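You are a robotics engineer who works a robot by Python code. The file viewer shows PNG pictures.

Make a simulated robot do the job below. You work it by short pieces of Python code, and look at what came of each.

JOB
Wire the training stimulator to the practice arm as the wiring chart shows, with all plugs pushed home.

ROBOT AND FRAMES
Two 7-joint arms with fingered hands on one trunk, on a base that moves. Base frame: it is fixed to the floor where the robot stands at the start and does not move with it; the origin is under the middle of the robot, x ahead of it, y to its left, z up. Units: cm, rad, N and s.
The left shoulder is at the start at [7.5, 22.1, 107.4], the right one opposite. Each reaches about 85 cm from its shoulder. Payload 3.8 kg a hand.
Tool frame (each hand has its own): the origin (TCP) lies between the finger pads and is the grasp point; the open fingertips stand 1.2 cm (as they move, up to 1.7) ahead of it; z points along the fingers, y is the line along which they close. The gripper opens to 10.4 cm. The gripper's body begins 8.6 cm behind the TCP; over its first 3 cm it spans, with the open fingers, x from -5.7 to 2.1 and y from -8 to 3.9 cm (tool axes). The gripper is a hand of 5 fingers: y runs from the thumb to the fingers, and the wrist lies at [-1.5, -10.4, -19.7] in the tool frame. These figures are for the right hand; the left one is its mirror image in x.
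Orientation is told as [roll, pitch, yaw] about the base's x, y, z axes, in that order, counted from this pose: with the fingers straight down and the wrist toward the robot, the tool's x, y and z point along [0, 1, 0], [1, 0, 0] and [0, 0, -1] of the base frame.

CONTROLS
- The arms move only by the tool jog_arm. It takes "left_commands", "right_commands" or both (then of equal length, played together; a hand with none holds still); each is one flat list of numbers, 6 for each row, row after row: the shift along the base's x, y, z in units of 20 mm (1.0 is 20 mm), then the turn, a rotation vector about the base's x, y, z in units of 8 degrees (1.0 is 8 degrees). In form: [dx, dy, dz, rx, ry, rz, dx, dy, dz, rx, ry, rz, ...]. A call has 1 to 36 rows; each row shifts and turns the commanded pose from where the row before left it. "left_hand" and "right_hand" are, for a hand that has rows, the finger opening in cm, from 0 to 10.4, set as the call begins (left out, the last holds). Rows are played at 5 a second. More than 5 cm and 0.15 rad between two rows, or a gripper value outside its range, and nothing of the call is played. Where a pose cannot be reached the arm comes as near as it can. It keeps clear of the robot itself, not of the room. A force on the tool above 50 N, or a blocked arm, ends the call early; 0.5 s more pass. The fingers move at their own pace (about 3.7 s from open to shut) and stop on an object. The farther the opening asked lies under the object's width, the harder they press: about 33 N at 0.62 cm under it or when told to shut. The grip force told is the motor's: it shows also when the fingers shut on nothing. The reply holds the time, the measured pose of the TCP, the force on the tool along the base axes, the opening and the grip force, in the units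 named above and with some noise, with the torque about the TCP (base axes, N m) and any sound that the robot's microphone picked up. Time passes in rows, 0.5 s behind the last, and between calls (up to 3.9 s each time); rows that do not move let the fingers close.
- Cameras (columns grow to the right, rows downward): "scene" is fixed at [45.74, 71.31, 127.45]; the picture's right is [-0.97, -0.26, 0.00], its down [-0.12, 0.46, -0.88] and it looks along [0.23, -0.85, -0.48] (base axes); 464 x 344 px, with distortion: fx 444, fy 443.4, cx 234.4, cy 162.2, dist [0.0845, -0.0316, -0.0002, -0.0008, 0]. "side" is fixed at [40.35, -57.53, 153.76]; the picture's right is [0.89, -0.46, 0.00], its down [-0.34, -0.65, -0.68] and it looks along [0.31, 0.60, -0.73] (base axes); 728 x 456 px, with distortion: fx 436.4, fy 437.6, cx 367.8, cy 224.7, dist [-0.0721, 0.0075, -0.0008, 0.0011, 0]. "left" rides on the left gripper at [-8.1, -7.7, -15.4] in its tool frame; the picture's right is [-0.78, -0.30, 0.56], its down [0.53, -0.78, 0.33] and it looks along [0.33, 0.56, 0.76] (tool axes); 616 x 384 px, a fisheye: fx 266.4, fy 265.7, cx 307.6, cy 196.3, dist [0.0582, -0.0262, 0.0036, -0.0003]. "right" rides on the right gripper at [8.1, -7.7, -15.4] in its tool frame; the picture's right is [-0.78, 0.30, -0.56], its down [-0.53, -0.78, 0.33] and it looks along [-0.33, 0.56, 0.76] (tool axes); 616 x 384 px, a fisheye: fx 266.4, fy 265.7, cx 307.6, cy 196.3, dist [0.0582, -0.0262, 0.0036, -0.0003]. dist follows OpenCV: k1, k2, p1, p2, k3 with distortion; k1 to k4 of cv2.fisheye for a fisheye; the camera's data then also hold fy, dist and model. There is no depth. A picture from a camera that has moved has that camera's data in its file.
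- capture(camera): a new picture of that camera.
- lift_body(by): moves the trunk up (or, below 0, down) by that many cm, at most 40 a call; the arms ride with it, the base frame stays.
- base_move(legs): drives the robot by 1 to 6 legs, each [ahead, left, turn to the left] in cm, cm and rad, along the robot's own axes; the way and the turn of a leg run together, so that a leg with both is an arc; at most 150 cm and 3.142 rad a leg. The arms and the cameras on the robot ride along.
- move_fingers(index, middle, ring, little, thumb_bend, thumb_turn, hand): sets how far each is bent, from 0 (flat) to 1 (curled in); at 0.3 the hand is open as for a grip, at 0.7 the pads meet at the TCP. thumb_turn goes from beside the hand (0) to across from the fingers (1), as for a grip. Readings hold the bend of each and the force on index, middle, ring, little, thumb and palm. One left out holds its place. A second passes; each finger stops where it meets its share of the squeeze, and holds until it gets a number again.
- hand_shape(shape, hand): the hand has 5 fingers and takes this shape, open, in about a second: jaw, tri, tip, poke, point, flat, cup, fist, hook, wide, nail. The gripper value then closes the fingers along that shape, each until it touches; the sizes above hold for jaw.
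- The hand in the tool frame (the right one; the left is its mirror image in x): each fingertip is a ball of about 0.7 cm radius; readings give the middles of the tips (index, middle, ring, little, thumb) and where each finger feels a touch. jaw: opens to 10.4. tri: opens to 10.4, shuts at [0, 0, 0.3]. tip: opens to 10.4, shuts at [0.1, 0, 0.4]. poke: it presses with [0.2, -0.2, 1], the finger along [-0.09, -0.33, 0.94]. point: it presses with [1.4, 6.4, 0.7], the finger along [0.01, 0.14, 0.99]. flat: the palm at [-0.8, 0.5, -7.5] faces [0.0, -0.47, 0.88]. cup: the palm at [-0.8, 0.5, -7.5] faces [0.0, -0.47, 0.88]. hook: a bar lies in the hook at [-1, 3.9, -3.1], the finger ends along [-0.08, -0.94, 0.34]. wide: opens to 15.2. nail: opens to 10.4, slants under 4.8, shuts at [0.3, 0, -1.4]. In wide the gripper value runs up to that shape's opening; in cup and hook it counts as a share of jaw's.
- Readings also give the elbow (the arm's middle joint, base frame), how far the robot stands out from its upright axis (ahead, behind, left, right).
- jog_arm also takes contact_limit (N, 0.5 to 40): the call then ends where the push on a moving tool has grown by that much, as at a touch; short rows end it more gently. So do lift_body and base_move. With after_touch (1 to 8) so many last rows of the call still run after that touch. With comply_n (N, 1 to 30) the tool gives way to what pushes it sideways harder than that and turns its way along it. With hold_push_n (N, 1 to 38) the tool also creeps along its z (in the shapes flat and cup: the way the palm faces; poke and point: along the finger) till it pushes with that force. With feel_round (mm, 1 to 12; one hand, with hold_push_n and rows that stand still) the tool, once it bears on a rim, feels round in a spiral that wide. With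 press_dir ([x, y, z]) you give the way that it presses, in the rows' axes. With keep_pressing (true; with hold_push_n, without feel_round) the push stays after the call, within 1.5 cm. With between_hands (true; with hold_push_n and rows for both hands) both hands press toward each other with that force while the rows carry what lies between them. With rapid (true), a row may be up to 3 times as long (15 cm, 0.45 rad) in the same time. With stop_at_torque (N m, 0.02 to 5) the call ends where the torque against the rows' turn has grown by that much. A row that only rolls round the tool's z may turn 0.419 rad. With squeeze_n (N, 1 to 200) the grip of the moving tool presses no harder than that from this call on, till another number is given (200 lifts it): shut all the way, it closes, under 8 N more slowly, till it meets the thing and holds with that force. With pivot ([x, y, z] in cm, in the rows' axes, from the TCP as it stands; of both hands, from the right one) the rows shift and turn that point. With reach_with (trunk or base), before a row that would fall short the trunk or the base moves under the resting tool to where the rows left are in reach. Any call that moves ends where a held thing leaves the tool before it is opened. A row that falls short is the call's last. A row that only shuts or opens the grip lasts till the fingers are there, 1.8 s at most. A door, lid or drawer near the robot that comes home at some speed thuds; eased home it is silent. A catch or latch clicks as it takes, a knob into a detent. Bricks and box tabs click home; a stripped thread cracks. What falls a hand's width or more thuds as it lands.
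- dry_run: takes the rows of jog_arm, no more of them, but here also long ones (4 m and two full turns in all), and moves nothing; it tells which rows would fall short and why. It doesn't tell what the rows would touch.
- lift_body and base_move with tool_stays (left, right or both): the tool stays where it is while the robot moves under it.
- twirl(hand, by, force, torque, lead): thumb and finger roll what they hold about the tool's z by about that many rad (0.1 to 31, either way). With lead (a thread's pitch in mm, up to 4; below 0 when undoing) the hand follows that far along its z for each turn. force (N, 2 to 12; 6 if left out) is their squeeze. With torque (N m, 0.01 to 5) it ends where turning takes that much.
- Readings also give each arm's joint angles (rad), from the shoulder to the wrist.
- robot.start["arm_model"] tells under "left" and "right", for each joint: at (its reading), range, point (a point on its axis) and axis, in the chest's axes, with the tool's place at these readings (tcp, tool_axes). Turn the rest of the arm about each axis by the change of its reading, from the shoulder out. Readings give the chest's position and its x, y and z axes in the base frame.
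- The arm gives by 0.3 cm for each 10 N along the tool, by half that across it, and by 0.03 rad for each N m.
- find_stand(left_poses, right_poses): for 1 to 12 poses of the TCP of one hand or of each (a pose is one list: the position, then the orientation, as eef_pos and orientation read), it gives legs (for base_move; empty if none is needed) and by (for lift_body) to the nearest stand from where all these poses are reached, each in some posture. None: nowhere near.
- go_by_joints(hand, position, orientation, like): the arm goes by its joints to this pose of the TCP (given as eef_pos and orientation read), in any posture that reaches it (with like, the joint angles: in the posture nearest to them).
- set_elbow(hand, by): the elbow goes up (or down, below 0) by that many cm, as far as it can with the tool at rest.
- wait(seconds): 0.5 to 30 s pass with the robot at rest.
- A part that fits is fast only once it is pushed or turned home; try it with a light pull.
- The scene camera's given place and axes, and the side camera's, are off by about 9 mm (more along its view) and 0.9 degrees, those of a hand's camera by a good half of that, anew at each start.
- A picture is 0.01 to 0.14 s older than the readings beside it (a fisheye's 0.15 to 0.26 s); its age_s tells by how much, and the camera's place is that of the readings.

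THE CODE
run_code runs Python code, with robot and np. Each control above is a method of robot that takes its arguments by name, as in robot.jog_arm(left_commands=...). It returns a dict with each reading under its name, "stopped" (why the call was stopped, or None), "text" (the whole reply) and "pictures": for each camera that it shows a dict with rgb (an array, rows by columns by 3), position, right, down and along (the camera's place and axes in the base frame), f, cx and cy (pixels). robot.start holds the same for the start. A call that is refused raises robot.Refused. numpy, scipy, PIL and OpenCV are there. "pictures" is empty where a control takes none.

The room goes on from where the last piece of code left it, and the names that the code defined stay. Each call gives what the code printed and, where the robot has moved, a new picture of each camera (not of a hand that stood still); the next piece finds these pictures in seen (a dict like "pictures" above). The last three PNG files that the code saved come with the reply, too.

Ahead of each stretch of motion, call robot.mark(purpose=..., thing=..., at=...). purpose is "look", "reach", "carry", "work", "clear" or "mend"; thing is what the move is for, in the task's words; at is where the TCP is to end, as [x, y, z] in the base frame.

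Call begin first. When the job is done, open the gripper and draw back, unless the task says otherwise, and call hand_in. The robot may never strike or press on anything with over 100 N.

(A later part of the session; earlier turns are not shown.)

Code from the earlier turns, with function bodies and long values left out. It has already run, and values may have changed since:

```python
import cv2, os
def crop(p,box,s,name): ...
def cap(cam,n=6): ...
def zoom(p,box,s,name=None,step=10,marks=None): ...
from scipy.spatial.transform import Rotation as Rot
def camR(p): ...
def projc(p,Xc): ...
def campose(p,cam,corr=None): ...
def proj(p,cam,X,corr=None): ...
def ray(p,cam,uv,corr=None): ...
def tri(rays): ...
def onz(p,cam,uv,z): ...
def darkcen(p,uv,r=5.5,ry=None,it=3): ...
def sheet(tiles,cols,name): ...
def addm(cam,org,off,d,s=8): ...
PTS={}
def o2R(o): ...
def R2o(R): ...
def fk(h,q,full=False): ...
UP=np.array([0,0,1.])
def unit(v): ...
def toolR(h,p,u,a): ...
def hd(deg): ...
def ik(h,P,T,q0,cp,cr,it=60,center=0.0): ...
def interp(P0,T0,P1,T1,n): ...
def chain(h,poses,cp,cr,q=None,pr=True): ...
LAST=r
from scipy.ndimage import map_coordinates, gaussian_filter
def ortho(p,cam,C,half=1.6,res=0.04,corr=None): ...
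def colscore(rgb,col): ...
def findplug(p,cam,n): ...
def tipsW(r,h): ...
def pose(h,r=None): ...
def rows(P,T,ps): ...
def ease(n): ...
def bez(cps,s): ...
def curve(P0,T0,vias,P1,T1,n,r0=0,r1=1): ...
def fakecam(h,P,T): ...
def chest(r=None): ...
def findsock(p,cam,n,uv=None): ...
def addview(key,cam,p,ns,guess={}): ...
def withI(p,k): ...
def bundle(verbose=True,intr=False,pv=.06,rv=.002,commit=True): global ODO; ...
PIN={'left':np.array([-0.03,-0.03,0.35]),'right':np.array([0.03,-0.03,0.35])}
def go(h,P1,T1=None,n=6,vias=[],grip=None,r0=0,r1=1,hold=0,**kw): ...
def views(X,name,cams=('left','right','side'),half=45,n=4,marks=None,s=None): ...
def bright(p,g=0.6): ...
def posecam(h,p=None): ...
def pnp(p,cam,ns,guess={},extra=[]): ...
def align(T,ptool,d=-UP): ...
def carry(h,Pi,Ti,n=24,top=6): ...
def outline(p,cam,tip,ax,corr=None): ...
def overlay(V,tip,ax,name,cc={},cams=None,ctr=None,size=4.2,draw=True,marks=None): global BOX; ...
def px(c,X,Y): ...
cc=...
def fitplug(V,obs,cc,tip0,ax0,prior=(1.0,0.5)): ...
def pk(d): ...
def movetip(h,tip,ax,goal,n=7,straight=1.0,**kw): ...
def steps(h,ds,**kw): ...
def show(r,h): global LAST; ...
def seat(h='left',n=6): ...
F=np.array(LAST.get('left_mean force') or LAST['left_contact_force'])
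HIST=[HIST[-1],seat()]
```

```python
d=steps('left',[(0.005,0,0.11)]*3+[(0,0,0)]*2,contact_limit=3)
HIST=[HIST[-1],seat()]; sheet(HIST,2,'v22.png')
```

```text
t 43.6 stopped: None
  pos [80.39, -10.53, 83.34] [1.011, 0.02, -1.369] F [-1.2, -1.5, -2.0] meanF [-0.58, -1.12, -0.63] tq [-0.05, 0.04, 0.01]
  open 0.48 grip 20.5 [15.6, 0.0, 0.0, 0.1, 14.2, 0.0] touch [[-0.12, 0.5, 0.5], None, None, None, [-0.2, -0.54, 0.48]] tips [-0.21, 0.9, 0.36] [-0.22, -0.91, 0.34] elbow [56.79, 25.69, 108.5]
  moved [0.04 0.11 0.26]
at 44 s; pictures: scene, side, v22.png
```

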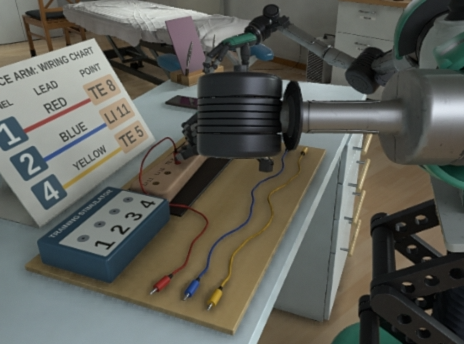

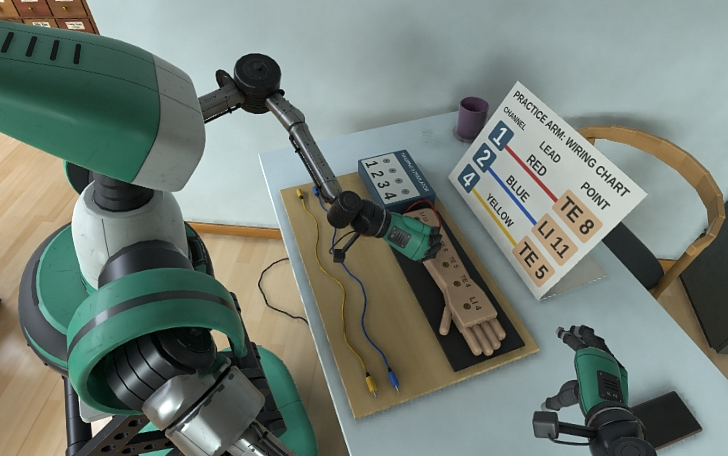

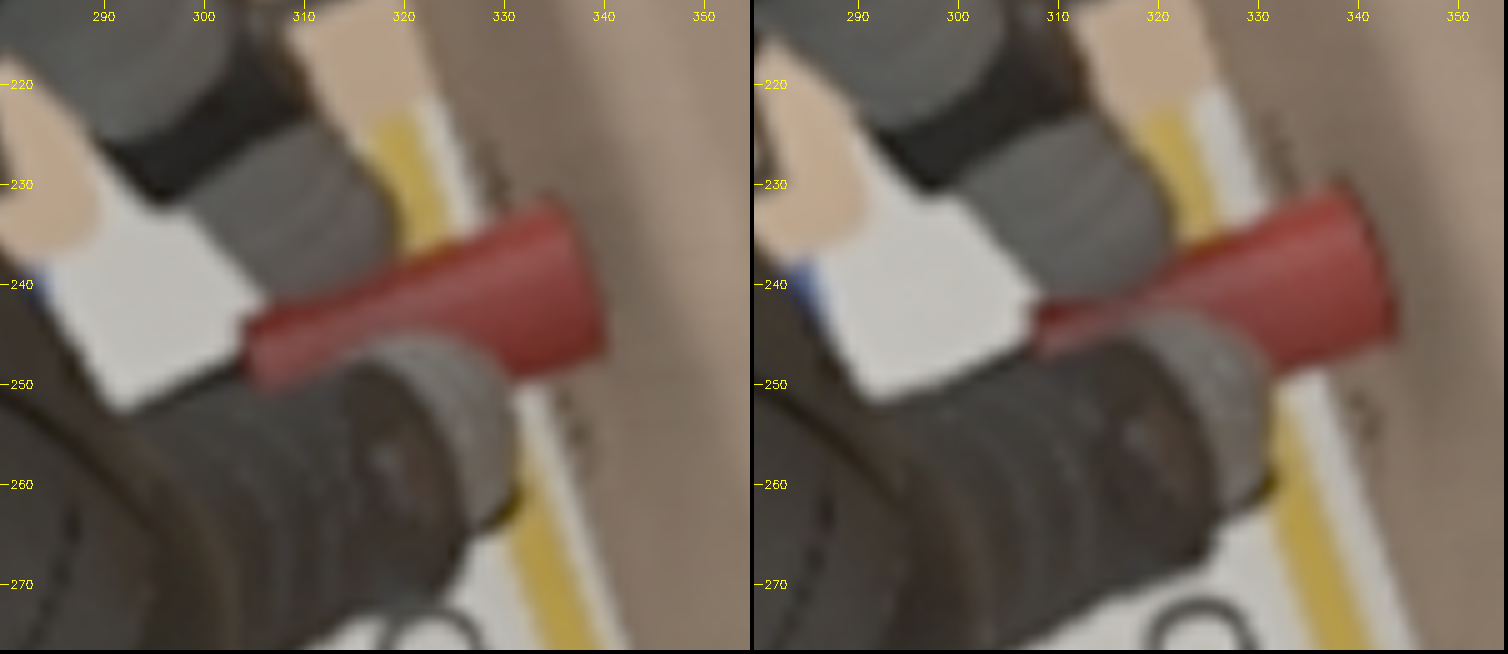

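```python
def leave(h,Pn,Tn,n=22,back=6,up=5,top=9,grip=2.2):
    P0,T0=pose(h); b=-unit(T0[:,2]*[1,1,0])
    ps=[(P0,T0)]*3+[(P0+(b*.85+UP*.4)*d,T0) for d in (0.5,1.5,2.8)]
    Pa=ps[-1][0]
    cps=[Pa,Pa+b*back+UP*up,Pn+UP*top,Pn]; ss=np.linspace(0,1,200); pp=np.array([bez(cps,s) for s in ss])
    L=np.concatenate([[0],np.cumsum(np.linalg.norm(np.diff(pp,axis=0),axis=1))]); L/=L[-1]
    w=np.minimum(1,np.minimum(np.arange(n)+4,n-np.arange(n))/4.0); sv=np.cumsum(w)/w.sum()
    rv=Rot.from_matrix(Tn@T0.T).as_rotvec()
    ps+=[(bez(cps,np.interp(s,L,ss)),Rot.from_rotvec(rv*e).as_matrix()@T0) for s,e in zip(sv,np.concatenate([ease(n-2),[1,1]]))]
    return rows(P0,T0,ps)
OFFP=np.array([0.07,-0.25,-0.5])
pb=unit((PTS['bRt']-PTS['bR'])*[1,1,0]); Tp=toolR('left',pb,UP,35)
G=PTS['bR']-pb*0.3+UP*0.15-OFFP-Tp@PIN['left']
lr=leave('left',G+UP*2.2,Tp); d=robot.dry_run(left_commands=lr); print(d['text'])
if 'every row is in reach' in d['text']:
    robot.mark(purpose='reach',thing='blue lead, plug for the practice arm',at=G.tolist())
    r=robot.jog_arm(left_commands=lr,left_hand=2.1); show(r,'left'); print(G)
    V={c:cap(c,5) for c in ['left','right','side','scene']}
    sheet([zoom(V['left'],(250,190,400,340),5),zoom(V['right'],(0,60,220,290),3.5),zoom(V['side'],(330,150,490,310),5),zoom(V['scene'],(100,110,260,270),5)],2,'v23.png')
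```

```text
every row is in reach
left fingertips at the last pose, as now bent (base frame): [[59.9, -30.7, 80.5], [59.2, -26.2, 85.1], [59.4, -24.4, 84.7], [59.4, -23.2, 84.4], [58.1, -30.5, 80.7]]
t 50.5 stopped: None
  pos [58.86, -30.32, 80.8] [-0.61, 0.001, -0.127] F [-1.1, -0.6, 0.2] meanF None tq [0.0, 0.04, 0.0]
  open 2.03 grip 0.0 [0.1, 0.0, 0.1, 0.0, 0.0, 0.1] touch None tips [-0.1, 1.78, 0.36] [-0.02, -1.88, 0.24] elbow [54.54, 15.89, 92.44]
[ 59.011 -30.191  78.332]
at 51 s; pictures: scene, left, side, v23.png
```

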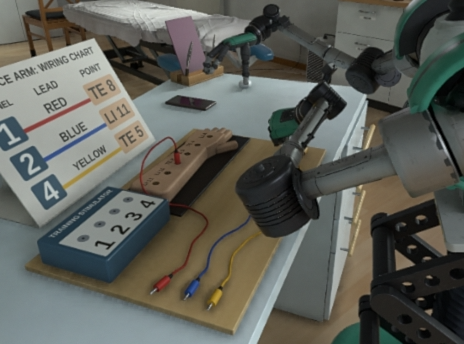

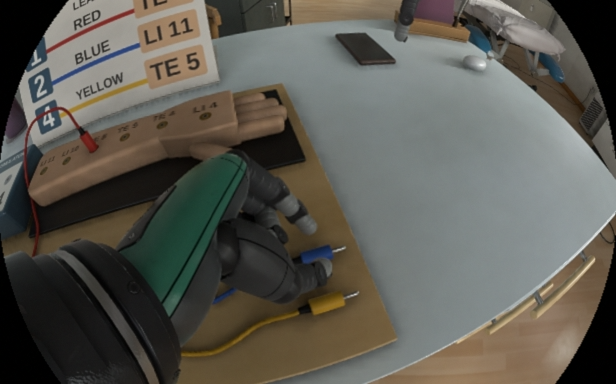

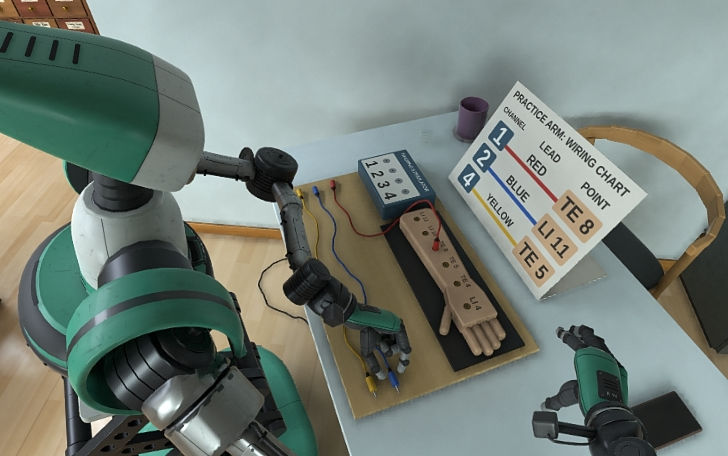

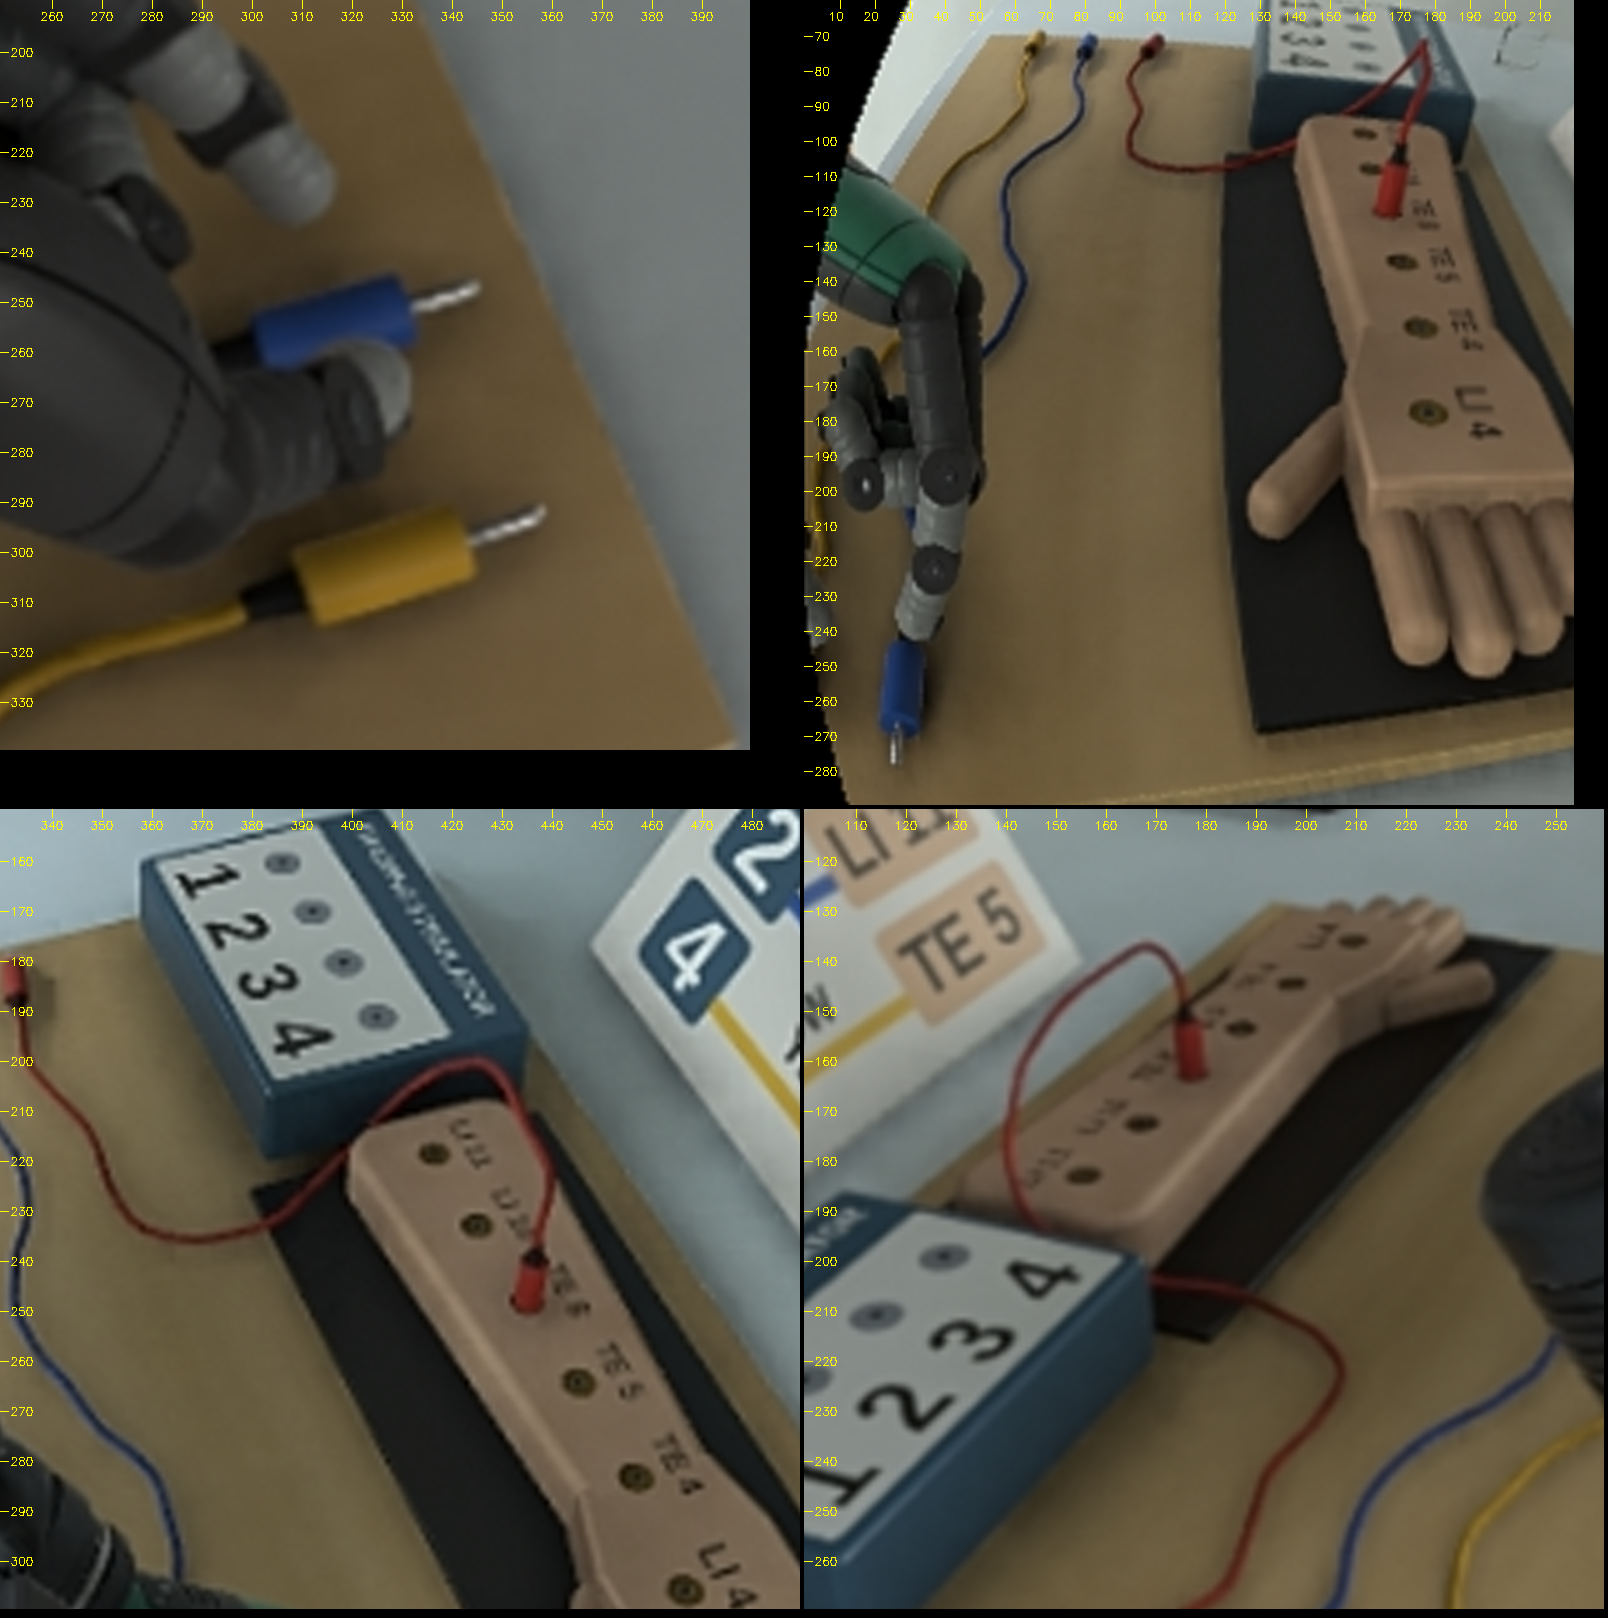

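```python
def cordpts(V,col,lo,hi,cams,cc={},thr=None,res=0.2,need=None):
    gx=[np.arange(a,b,res) for a,b in zip(lo,hi)]; X=np.stack(np.meshgrid(*gx,indexing='ij'),-1).reshape(-1,3); cnt=np.zeros(len(X))
    for c in cams:
        sc=colscore(V[c]['rgb'],col).astype(np.float32); th=sc-cv2.morphologyEx(sc,cv2.MORPH_OPEN,np.ones((9,9)))
        uv=proj(V[c],c,X,cc.get(c)); cnt+=map_coordinates(th,[uv[:,1],uv[:,0]],order=1)>(thr or .045)
    return X[cnt>=(need or len(cams))]
Xr=cordpts(V,'r',(72,-12,77),(90,8,93),['left','right','side','scene'])
for y in np.arange(-11,6,1.0):
    m=np.abs(Xr[:,1]-y)<.5
    if m.any(): print(y,np.median(Xr[m],0),m.sum())
print(PTS['LI11'])
cl=pnp(V['left'],'left',['LI11','LI10','TE5','TE4','LI4','yR'],extra=[(PTS['bRt'],(250+482/5-.4,190+287/5-.4))])
def truepose(h,p,corr):
    t0,R0_=campose(p,h); t1,R1_=campose(p,h,corr); P,T=posecam(h,p); M=R1_@R0_.T
    return t1+M@(P-t0),M@T
Pt,Tt=truepose('left',V['left'],cl); print('true pinch',Pt+Tt@PIN['left'],'plug',PTS['bR'],Pt-pose('left')[0])
```

```text
-11.0 [ 81.  -10.8  82. ] 278
-10.0 [ 81.2 -10.2  82.4] 583
-9.0 [82.  -9.  87.4] 62
-8.0 [82.  -8.  87.8] 72
-7.0 [82.2 -7.  87.8] 101
-6.0 [82.6 -6.  87.8] 90
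-5.0 [83.  -5.  87.6] 63
-4.0 [83.2 -4.  87.6] 42
-3.0 [83.4 -3.  87.2] 50
-2.0 [83.8 -2.  86.7] 52
-1.0 [84. -1. 86.] 62
0.0 [84.  -0.  85.2] 65
1.0 [75.6  1.2 78. ] 209
2.0 [76.4  2.  78. ] 615
3.0 [82.4  2.8 81. ] 263
4.0 [82.4  3.6 81. ] 5
[81.932 -0.824 80.733]
pre-res [[0.9, 0.7], [0.8, 0.9], [0.5, 1.1], [0.3, 1.2], [0.1, 1.2], [-1.9, -0.3], [-2.0, 0.8]]
shift world [ 0.06   0.067 -0.38 ] [ 0.026 -0.229 -0.014] post [[-0.0, 0.0], [-0.1, 0.1], [0.0, 0.0], [0.0, -0.1], [0.2, -0.1], [-0.0, -0.1], [-0.1, 0.1]]
true pinch [ 58.724 -30.52   80.285] plug [ 58.985 -30.958  77.413] [-0.078  0.02  -0.245]
at 51 s; pictures: none, as the robot has not moved
```

```python
def descend(h,D,**kw):
    s=np.array([.1,.3,.52,.7,.83,.92,.97,1.0]); sl=np.array([.25,.65,.95,1,1,1,1,1])
    W=np.stack([D[0]*sl,D[1]*sl,D[2]*s],1); return steps(h,np.diff(np.vstack([np.zeros(3),W]),axis=0),**kw)
goal=PTS['bR']-pb*0.3+UP*0.15
descend('left',goal-(Pt+Tt@PIN['left']),contact_limit=4)
V=views(PTS['bR'],'v24.png')
```

```text
t 52.4 stopped: None
  pos [59.3, -30.43, 78.3] [-0.612, 0.003, -0.13] F [0.3, 0.9, 2.0] meanF None tq [-0.01, 0.05, 0.02]
  open 2.04 grip 0.1 [0.1, 0.1, 0.0, 0.0, 2.5, 0.0] touch [None, None, None, None, [0.64, -2.07, 1.11]] tips [-0.1, 1.78, 0.36] [0.0, -1.8, 0.31] elbow [53.95, 16.25, 91.58]
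  moved [ 0.44 -0.11 -2.5 ]
at 52 s; pictures: scene, left, side, v24.png
```

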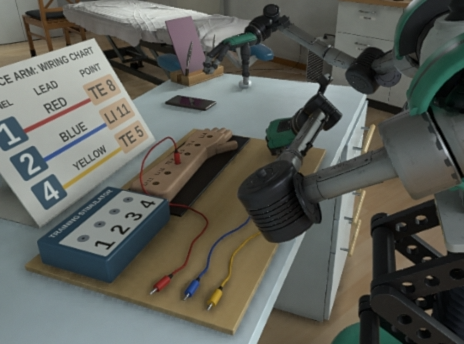

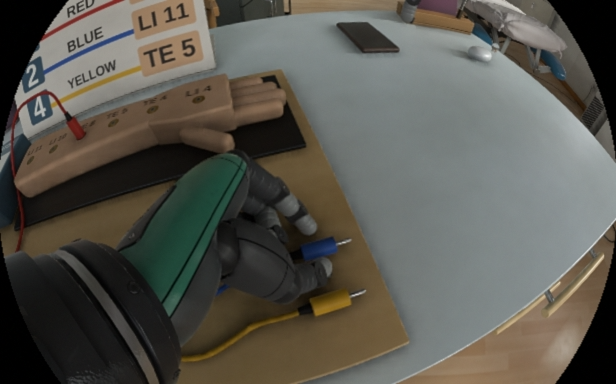

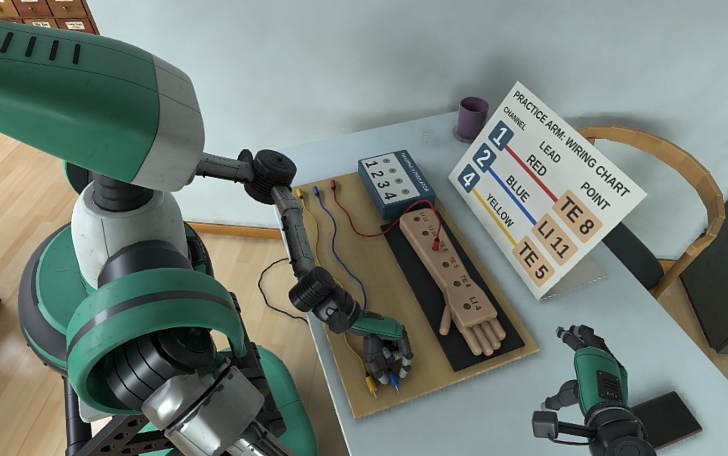

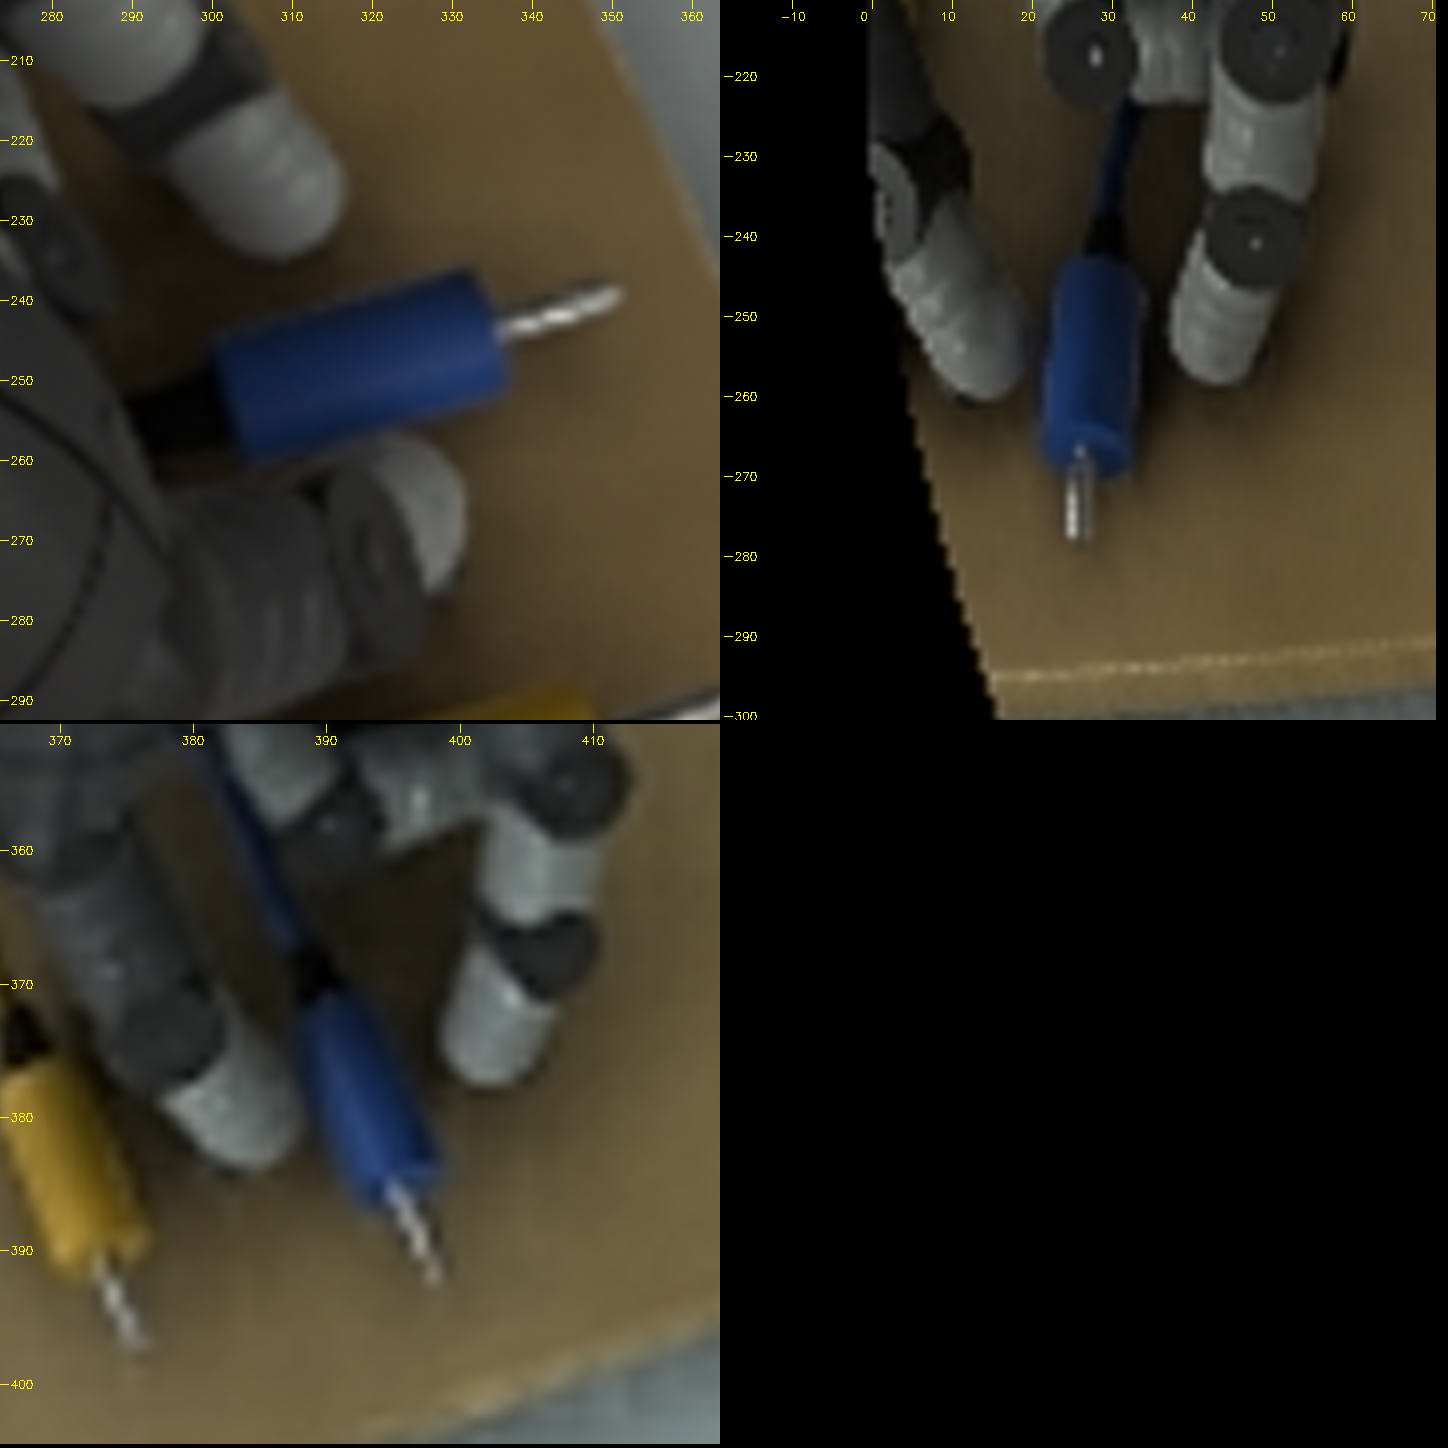

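```python
r=robot.jog_arm(left_commands=[0.]*6*6,left_hand=0,squeeze_n=18,hold_push_n=3,press_dir=[0,0,-1]); show(r,'left')
p=cap('left',4); t1=zoom(bright(p,.7),(280,212,365,277),9)
# expected pose in the hand: as the red one stood when upright
Tred=o2R([1.005,0.023,-1.366]); ptool=unit(0.6*Tred.T@-UP+0.4*np.array([-0.819,0,0.574])); ttool=PIN['left']+np.array([.574,0,.819])*0.25+ptool*2.9
Ti=align(toolR('left',-UP,hd(186),35),ptool); OFFI=np.array([.25,.15,-.25])
Pi=PTS['LI11']+UP*1.6-Ti@ttool-OFFI
def carry(h,Pi,Ti,n=24,top=5,back=3):
    P0,T0=pose(h); b=-unit(Ti[:,2]*[1,1,0])
    ps=[(P0+UP*d,T0) for d in (0.4,1.2,2.0)]
    Pa=ps[-1][0]
    cps=[Pa,Pa+UP*(Pi[2]+top-Pa[2]),Pi+UP*top+b*back,Pi]; ss=np.linspace(0,1,200); pp=np.array([bez(cps,s) for s in ss])
    L=np.concatenate([[0],np.cumsum(np.linalg.norm(np.diff(pp,axis=0),axis=1))]); L/=L[-1]
    w=np.minimum(1,np.minimum(np.arange(n)+3,n-np.arange(n))/5.0); sv=np.cumsum(w)/w.sum()
    rv=Rot.from_matrix(Ti@T0.T).as_rotvec()
    ps+=[(bez(cps,np.interp(s,L,ss)),Rot.from_rotvec(rv*e).as_matrix()@T0) for s,e in zip(sv,np.concatenate([ease(n-3),[1,1,1]]))]
    return rows(P0,T0,ps)
lr=carry('left',Pi,Ti,26,4,7); d=robot.dry_run(left_commands=lr); print(d['text'])
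if 'every row is in reach' in d['text'] and min(r['left_finger forces'][0],r['left_finger forces'][4])>4:
    robot.mark(purpose='carry',thing='blue lead plug to point LI 11',at=(Pi-UP*2.9).tolist())
    r=robot.jog_arm(left_commands=lr); show(r,'left'); print(Pi,R2o(Ti))
    V={c:cap(c,6) for c in ['left','right','scene']}
    P_,T_=pose('left'); tip=P_+T_@ttool+OFFI; ax=T_@ptool
    overlay(V,tip,ax,'v25.png',cc,['left','right','scene'],draw=False)
sheet([t1],1,'v26.png')
```

```text
t 54.8 stopped: None
  pos [59.28, -30.45, 78.28] [-0.615, 0.003, -0.129] F [-0.2, -2.0, 3.8] meanF [0.19, -0.49, 3.04] tq [-0.01, -0.01, 0.0]
  open 0.45 grip 18.2 [16.2, 0.0, 0.0, 0.0, 16.0, 0.0] touch [[-0.05, 0.45, 0.53], None, None, None, [0.04, -0.72, 0.43]] tips [-0.2, 0.85, 0.41] [-0.15, -1.14, 0.28] elbow [53.84, 15.95, 91.73]
every row is in reach
left fingertips at the last pose, as now bent (base frame): [[81.6, -1.8, 85.1], [76.8, -1.3, 89.3], [77.1, -1.0, 91.1], [77.4, -0.9, 92.4], [81.3, 0.1, 85.2]]
t 61.1 stopped: None
  pos [81.39, -0.88, 85.63] [0.993, 0.011, -1.468] F [-0.2, -0.4, 0.3] meanF None tq [0.0, 0.02, 0.03]
  open 0.49 grip 8.0 [7.3, 0.1, 0.1, 0.0, 7.0, 0.1] touch [[-0.18, 0.47, 0.61], None, None, None, [-0.05, -0.61, 0.5]] tips [-0.11, 0.88, 0.39] [-0.24, -1.15, 0.25] elbow [51.42, 35.79, 108.84]
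[81.163 -1.062 85.694] [ 0.987  0.014 -1.466]
at 61 s; pictures: scene, left, side, v25.png, v26.png
```

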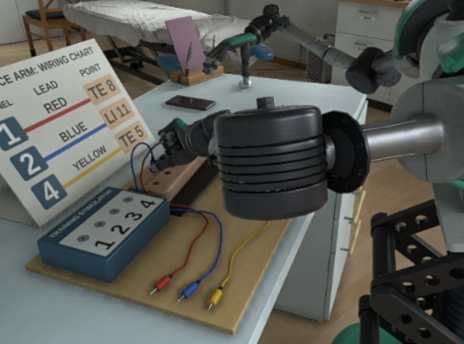

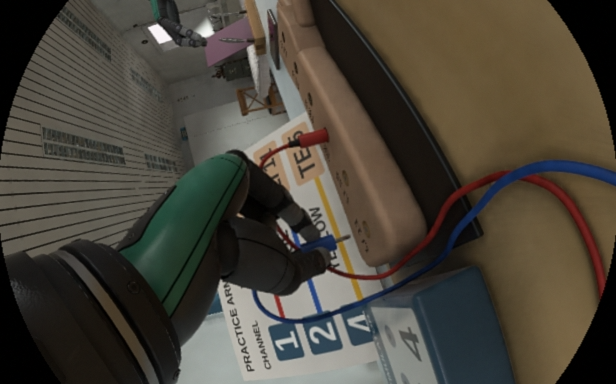

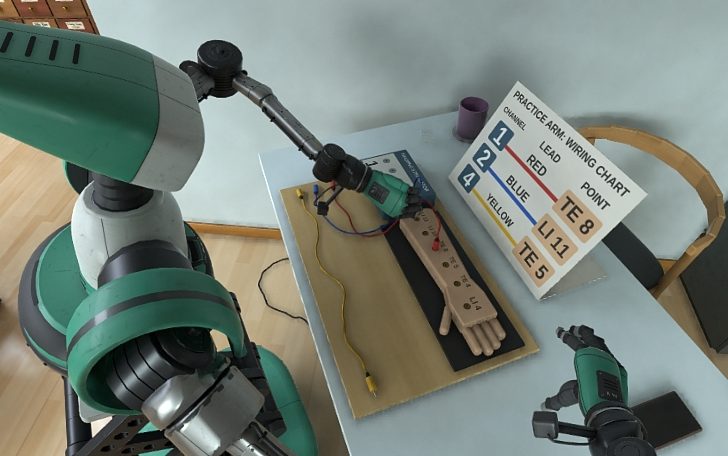

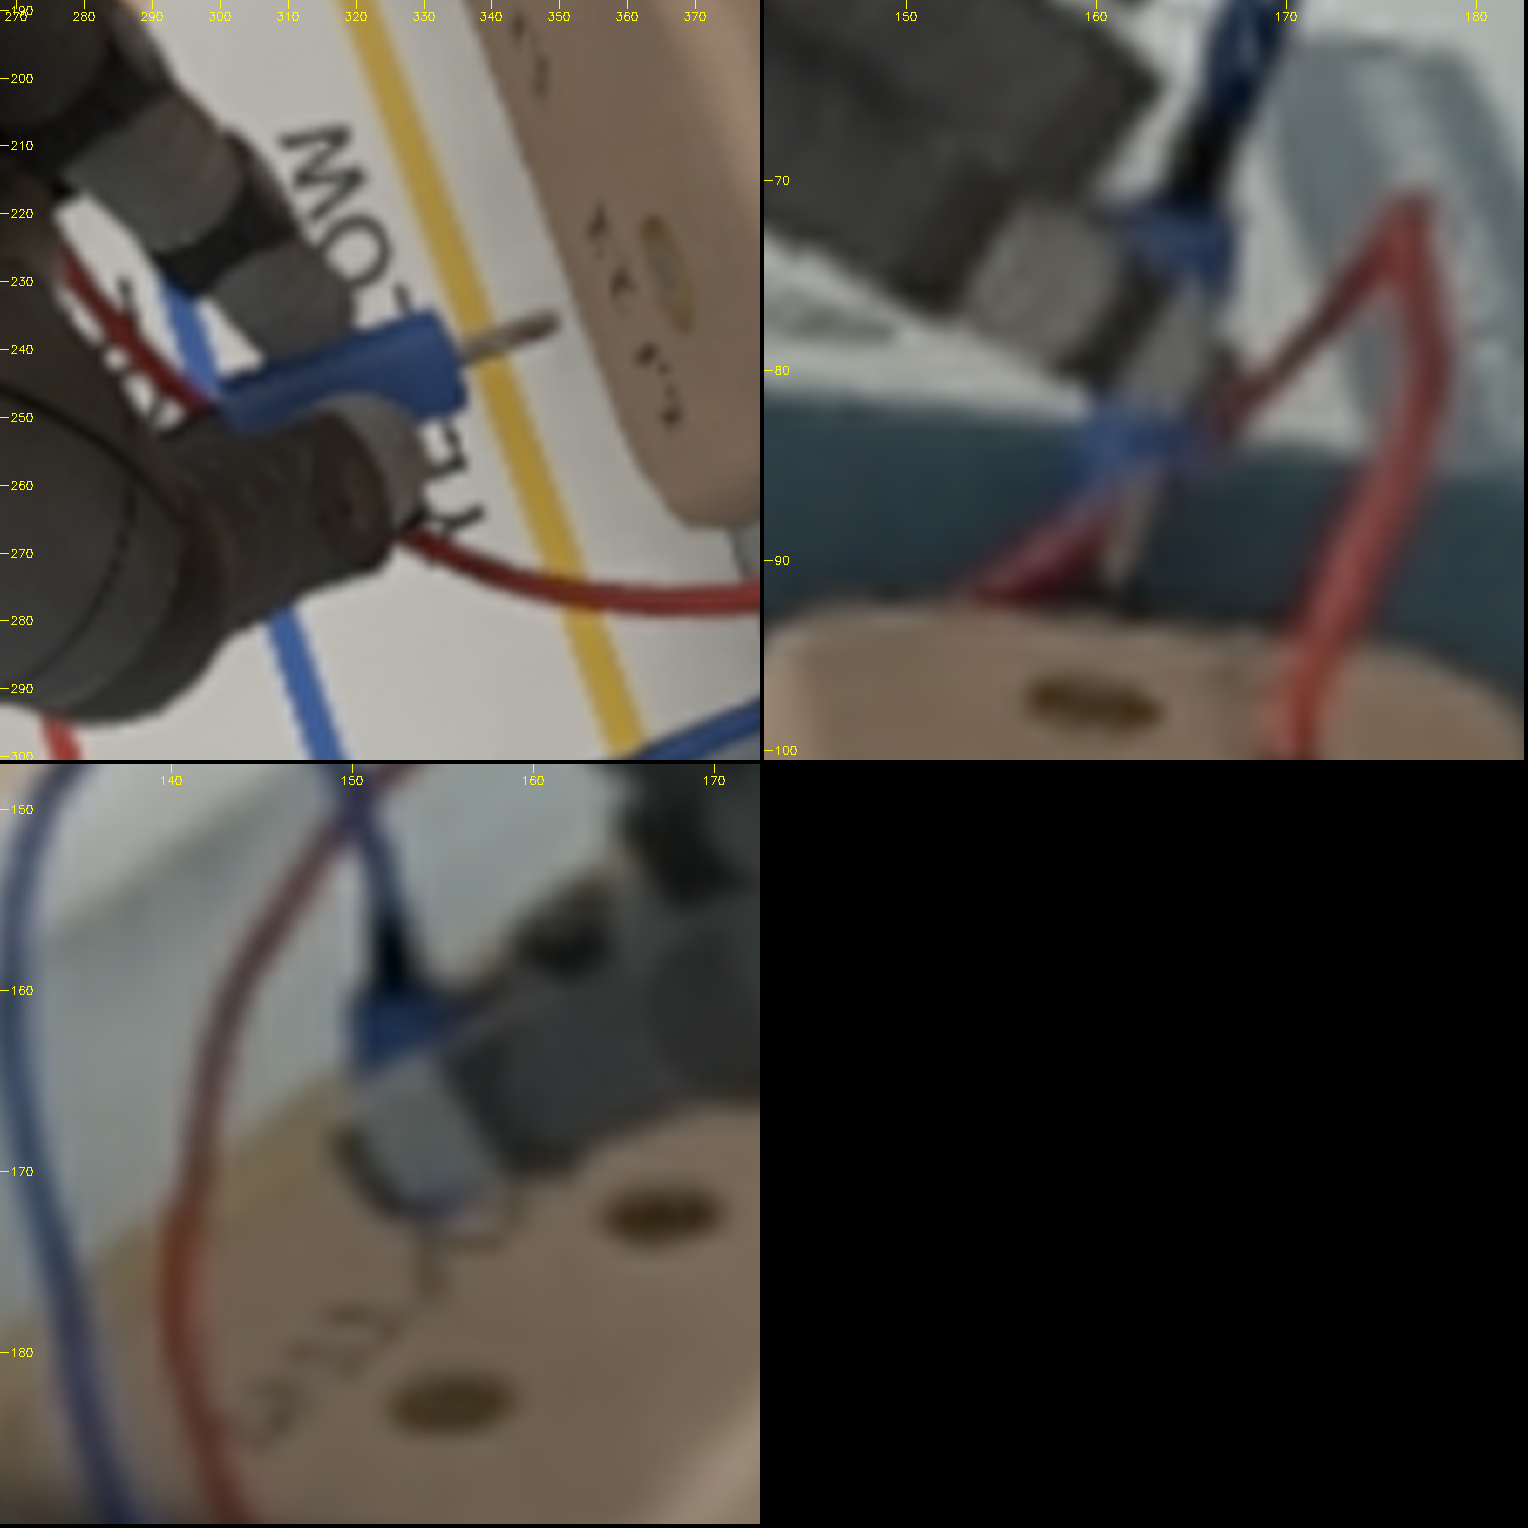

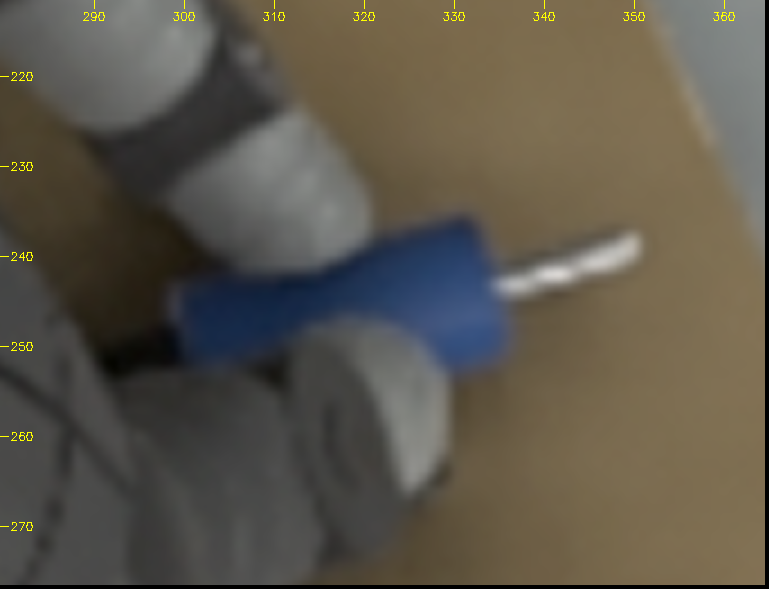

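```python
def pnpg(c,ns,it=2):
    for i in range(it): cc[c]=pnp(V[c],c,ns,{n:proj(V[c],c,PTS[n],cc.get(c))[0] for n in ns})
pnpg('left',['LI11','LI10','TE5','TE4']); pnpg('right',['LI11','TE5','TE4','LI4'],1)
ob=pk(dict(left=[(560,320,'tip'),(480,349,'axis'),(450,360,'front'),(222,387,'edge'),(420,314,'edge'),(450,413,'edge'),(224,410,'edge')],
  right=[(1112,590,'tip'),(1140,500,'axis'),(1208,135,'axis'),(1190,205,'rear'),(1240,240,'edge'),(1075,440,'edge')],
  scene=[(430,1305,'tip'),(427,1260,'axis'),(392,950,'axis'),(398,992,'rear'),(350,1030,'edge')]))
tip,ax=fitplug(V,ob,cc,tip,ax); print(tip-PTS['LI11'],ax)
overlay(V,tip,ax,'v27.png',cc,['left','right','scene'],marks=[PTS['LI11']])
if np.linalg.norm((tip-PTS['LI11'])[:2])<.8 and ax[2]<-.98:
    tip,ax=movetip('left',tip,ax,PTS['LI11']+UP*0.35,5,hold=1)
    print(tip-PTS['LI11'],ax)
    V={c:cap(c,6) for c in ['left','right','scene']}
    pnpg('left',['LI11','LI10','TE5','TE4'],1); pnpg('right',['TE5','TE4','LI4'],1)
    overlay(V,tip,ax,'v28.png',cc,['left','right','scene'],marks=[PTS['LI11']])
```

```text
pre-res [[0.9, 2.9], [1.2, 2.8], [1.4, 2.6], [1.4, 2.1]]
shift world [ 0.183  0.153 -0.033] [ 0.167 -0.033  0.057] post [[-0.0, 0.0], [0.0, -0.0], [0.0, 0.1], [-0.0, -0.1]]
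pre-res [[0.9, 2.9], [1.2, 2.9], [1.4, 2.6], [1.4, 2.1]]
shift world [ 0.183  0.154 -0.033] [ 0.167 -0.033  0.057] post [[-0.0, 0.0], [0.0, -0.0], [0.0, 0.1], [-0.0, -0.1]]
pre-res [[-0.3, 0.1], [-0.4, 0.1], [-0.4, 0.1], [-0.5, 0.2]]
shift world [-0.059 -0.009 -0.015] [ 0.014  0.04  -0.016] post [[-0.0, 0.0], [-0.0, 0.0], [0.0, -0.0], [-0.0, 0.0]]
fit res [-0.8  0.7 -0.2  0.8 -0.5  0.4  0.   0.4 -0.7  0.5 -2.   0.9  0.2 -0.1  0.8  0.4 -0.9  0.5 -1.  -0.3 -0.2  0.1  0.6  0.4] sd [0.055 0.038 0.023 0.024 0.016]
[0.037 0.133 1.46 ] [ 0.004 -0.015 -1.   ]
t 62.4 stopped: None
  pos [81.15, -1.21, 84.37] [0.987, 0.03, -1.468] F [0.1, -0.4, 0.2] meanF None tq [0.0, -0.02, 0.0]
  open 0.59 grip 7.8 [7.0, 0.0, 0.0, 0.0, 6.8, 0.0] touch [[-0.01, 0.5, 0.63], None, None, None, [0.0, -0.63, 0.53]] tips [-0.11, 0.88, 0.39] [-0.24, -1.15, 0.25] elbow [51.79, 35.52, 108.42]
  err [-0.215 -0.144 -0.148] [0.171 0.253 0.009] pinch [81.42  -1.145 84.153]
[-0.23  -0.134  0.2  ] [-0.004  0.003 -1.   ]
pre-res [[-0.4, 4.4], [0.2, 4.0], [0.8, 3.2], [0.9, 3.1]]
shift world [0.117 0.16  0.108] [ 0.383 -0.143  0.249] post [[-0.1, 0.1], [0.1, -0.0], [0.0, -0.1], [-0.0, 0.1]]
pre-res [[-0.3, 0.2], [-0.3, 0.1], [-0.5, 0.2]]
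shift world [-0.065  0.028 -0.021] [-0.008  0.053 -0.071] post [[0.0, 0.0], [0.0, -0.1], [-0.1, 0.0]]
at 62 s; pictures: scene, left, side, v27.png, v28.png
```

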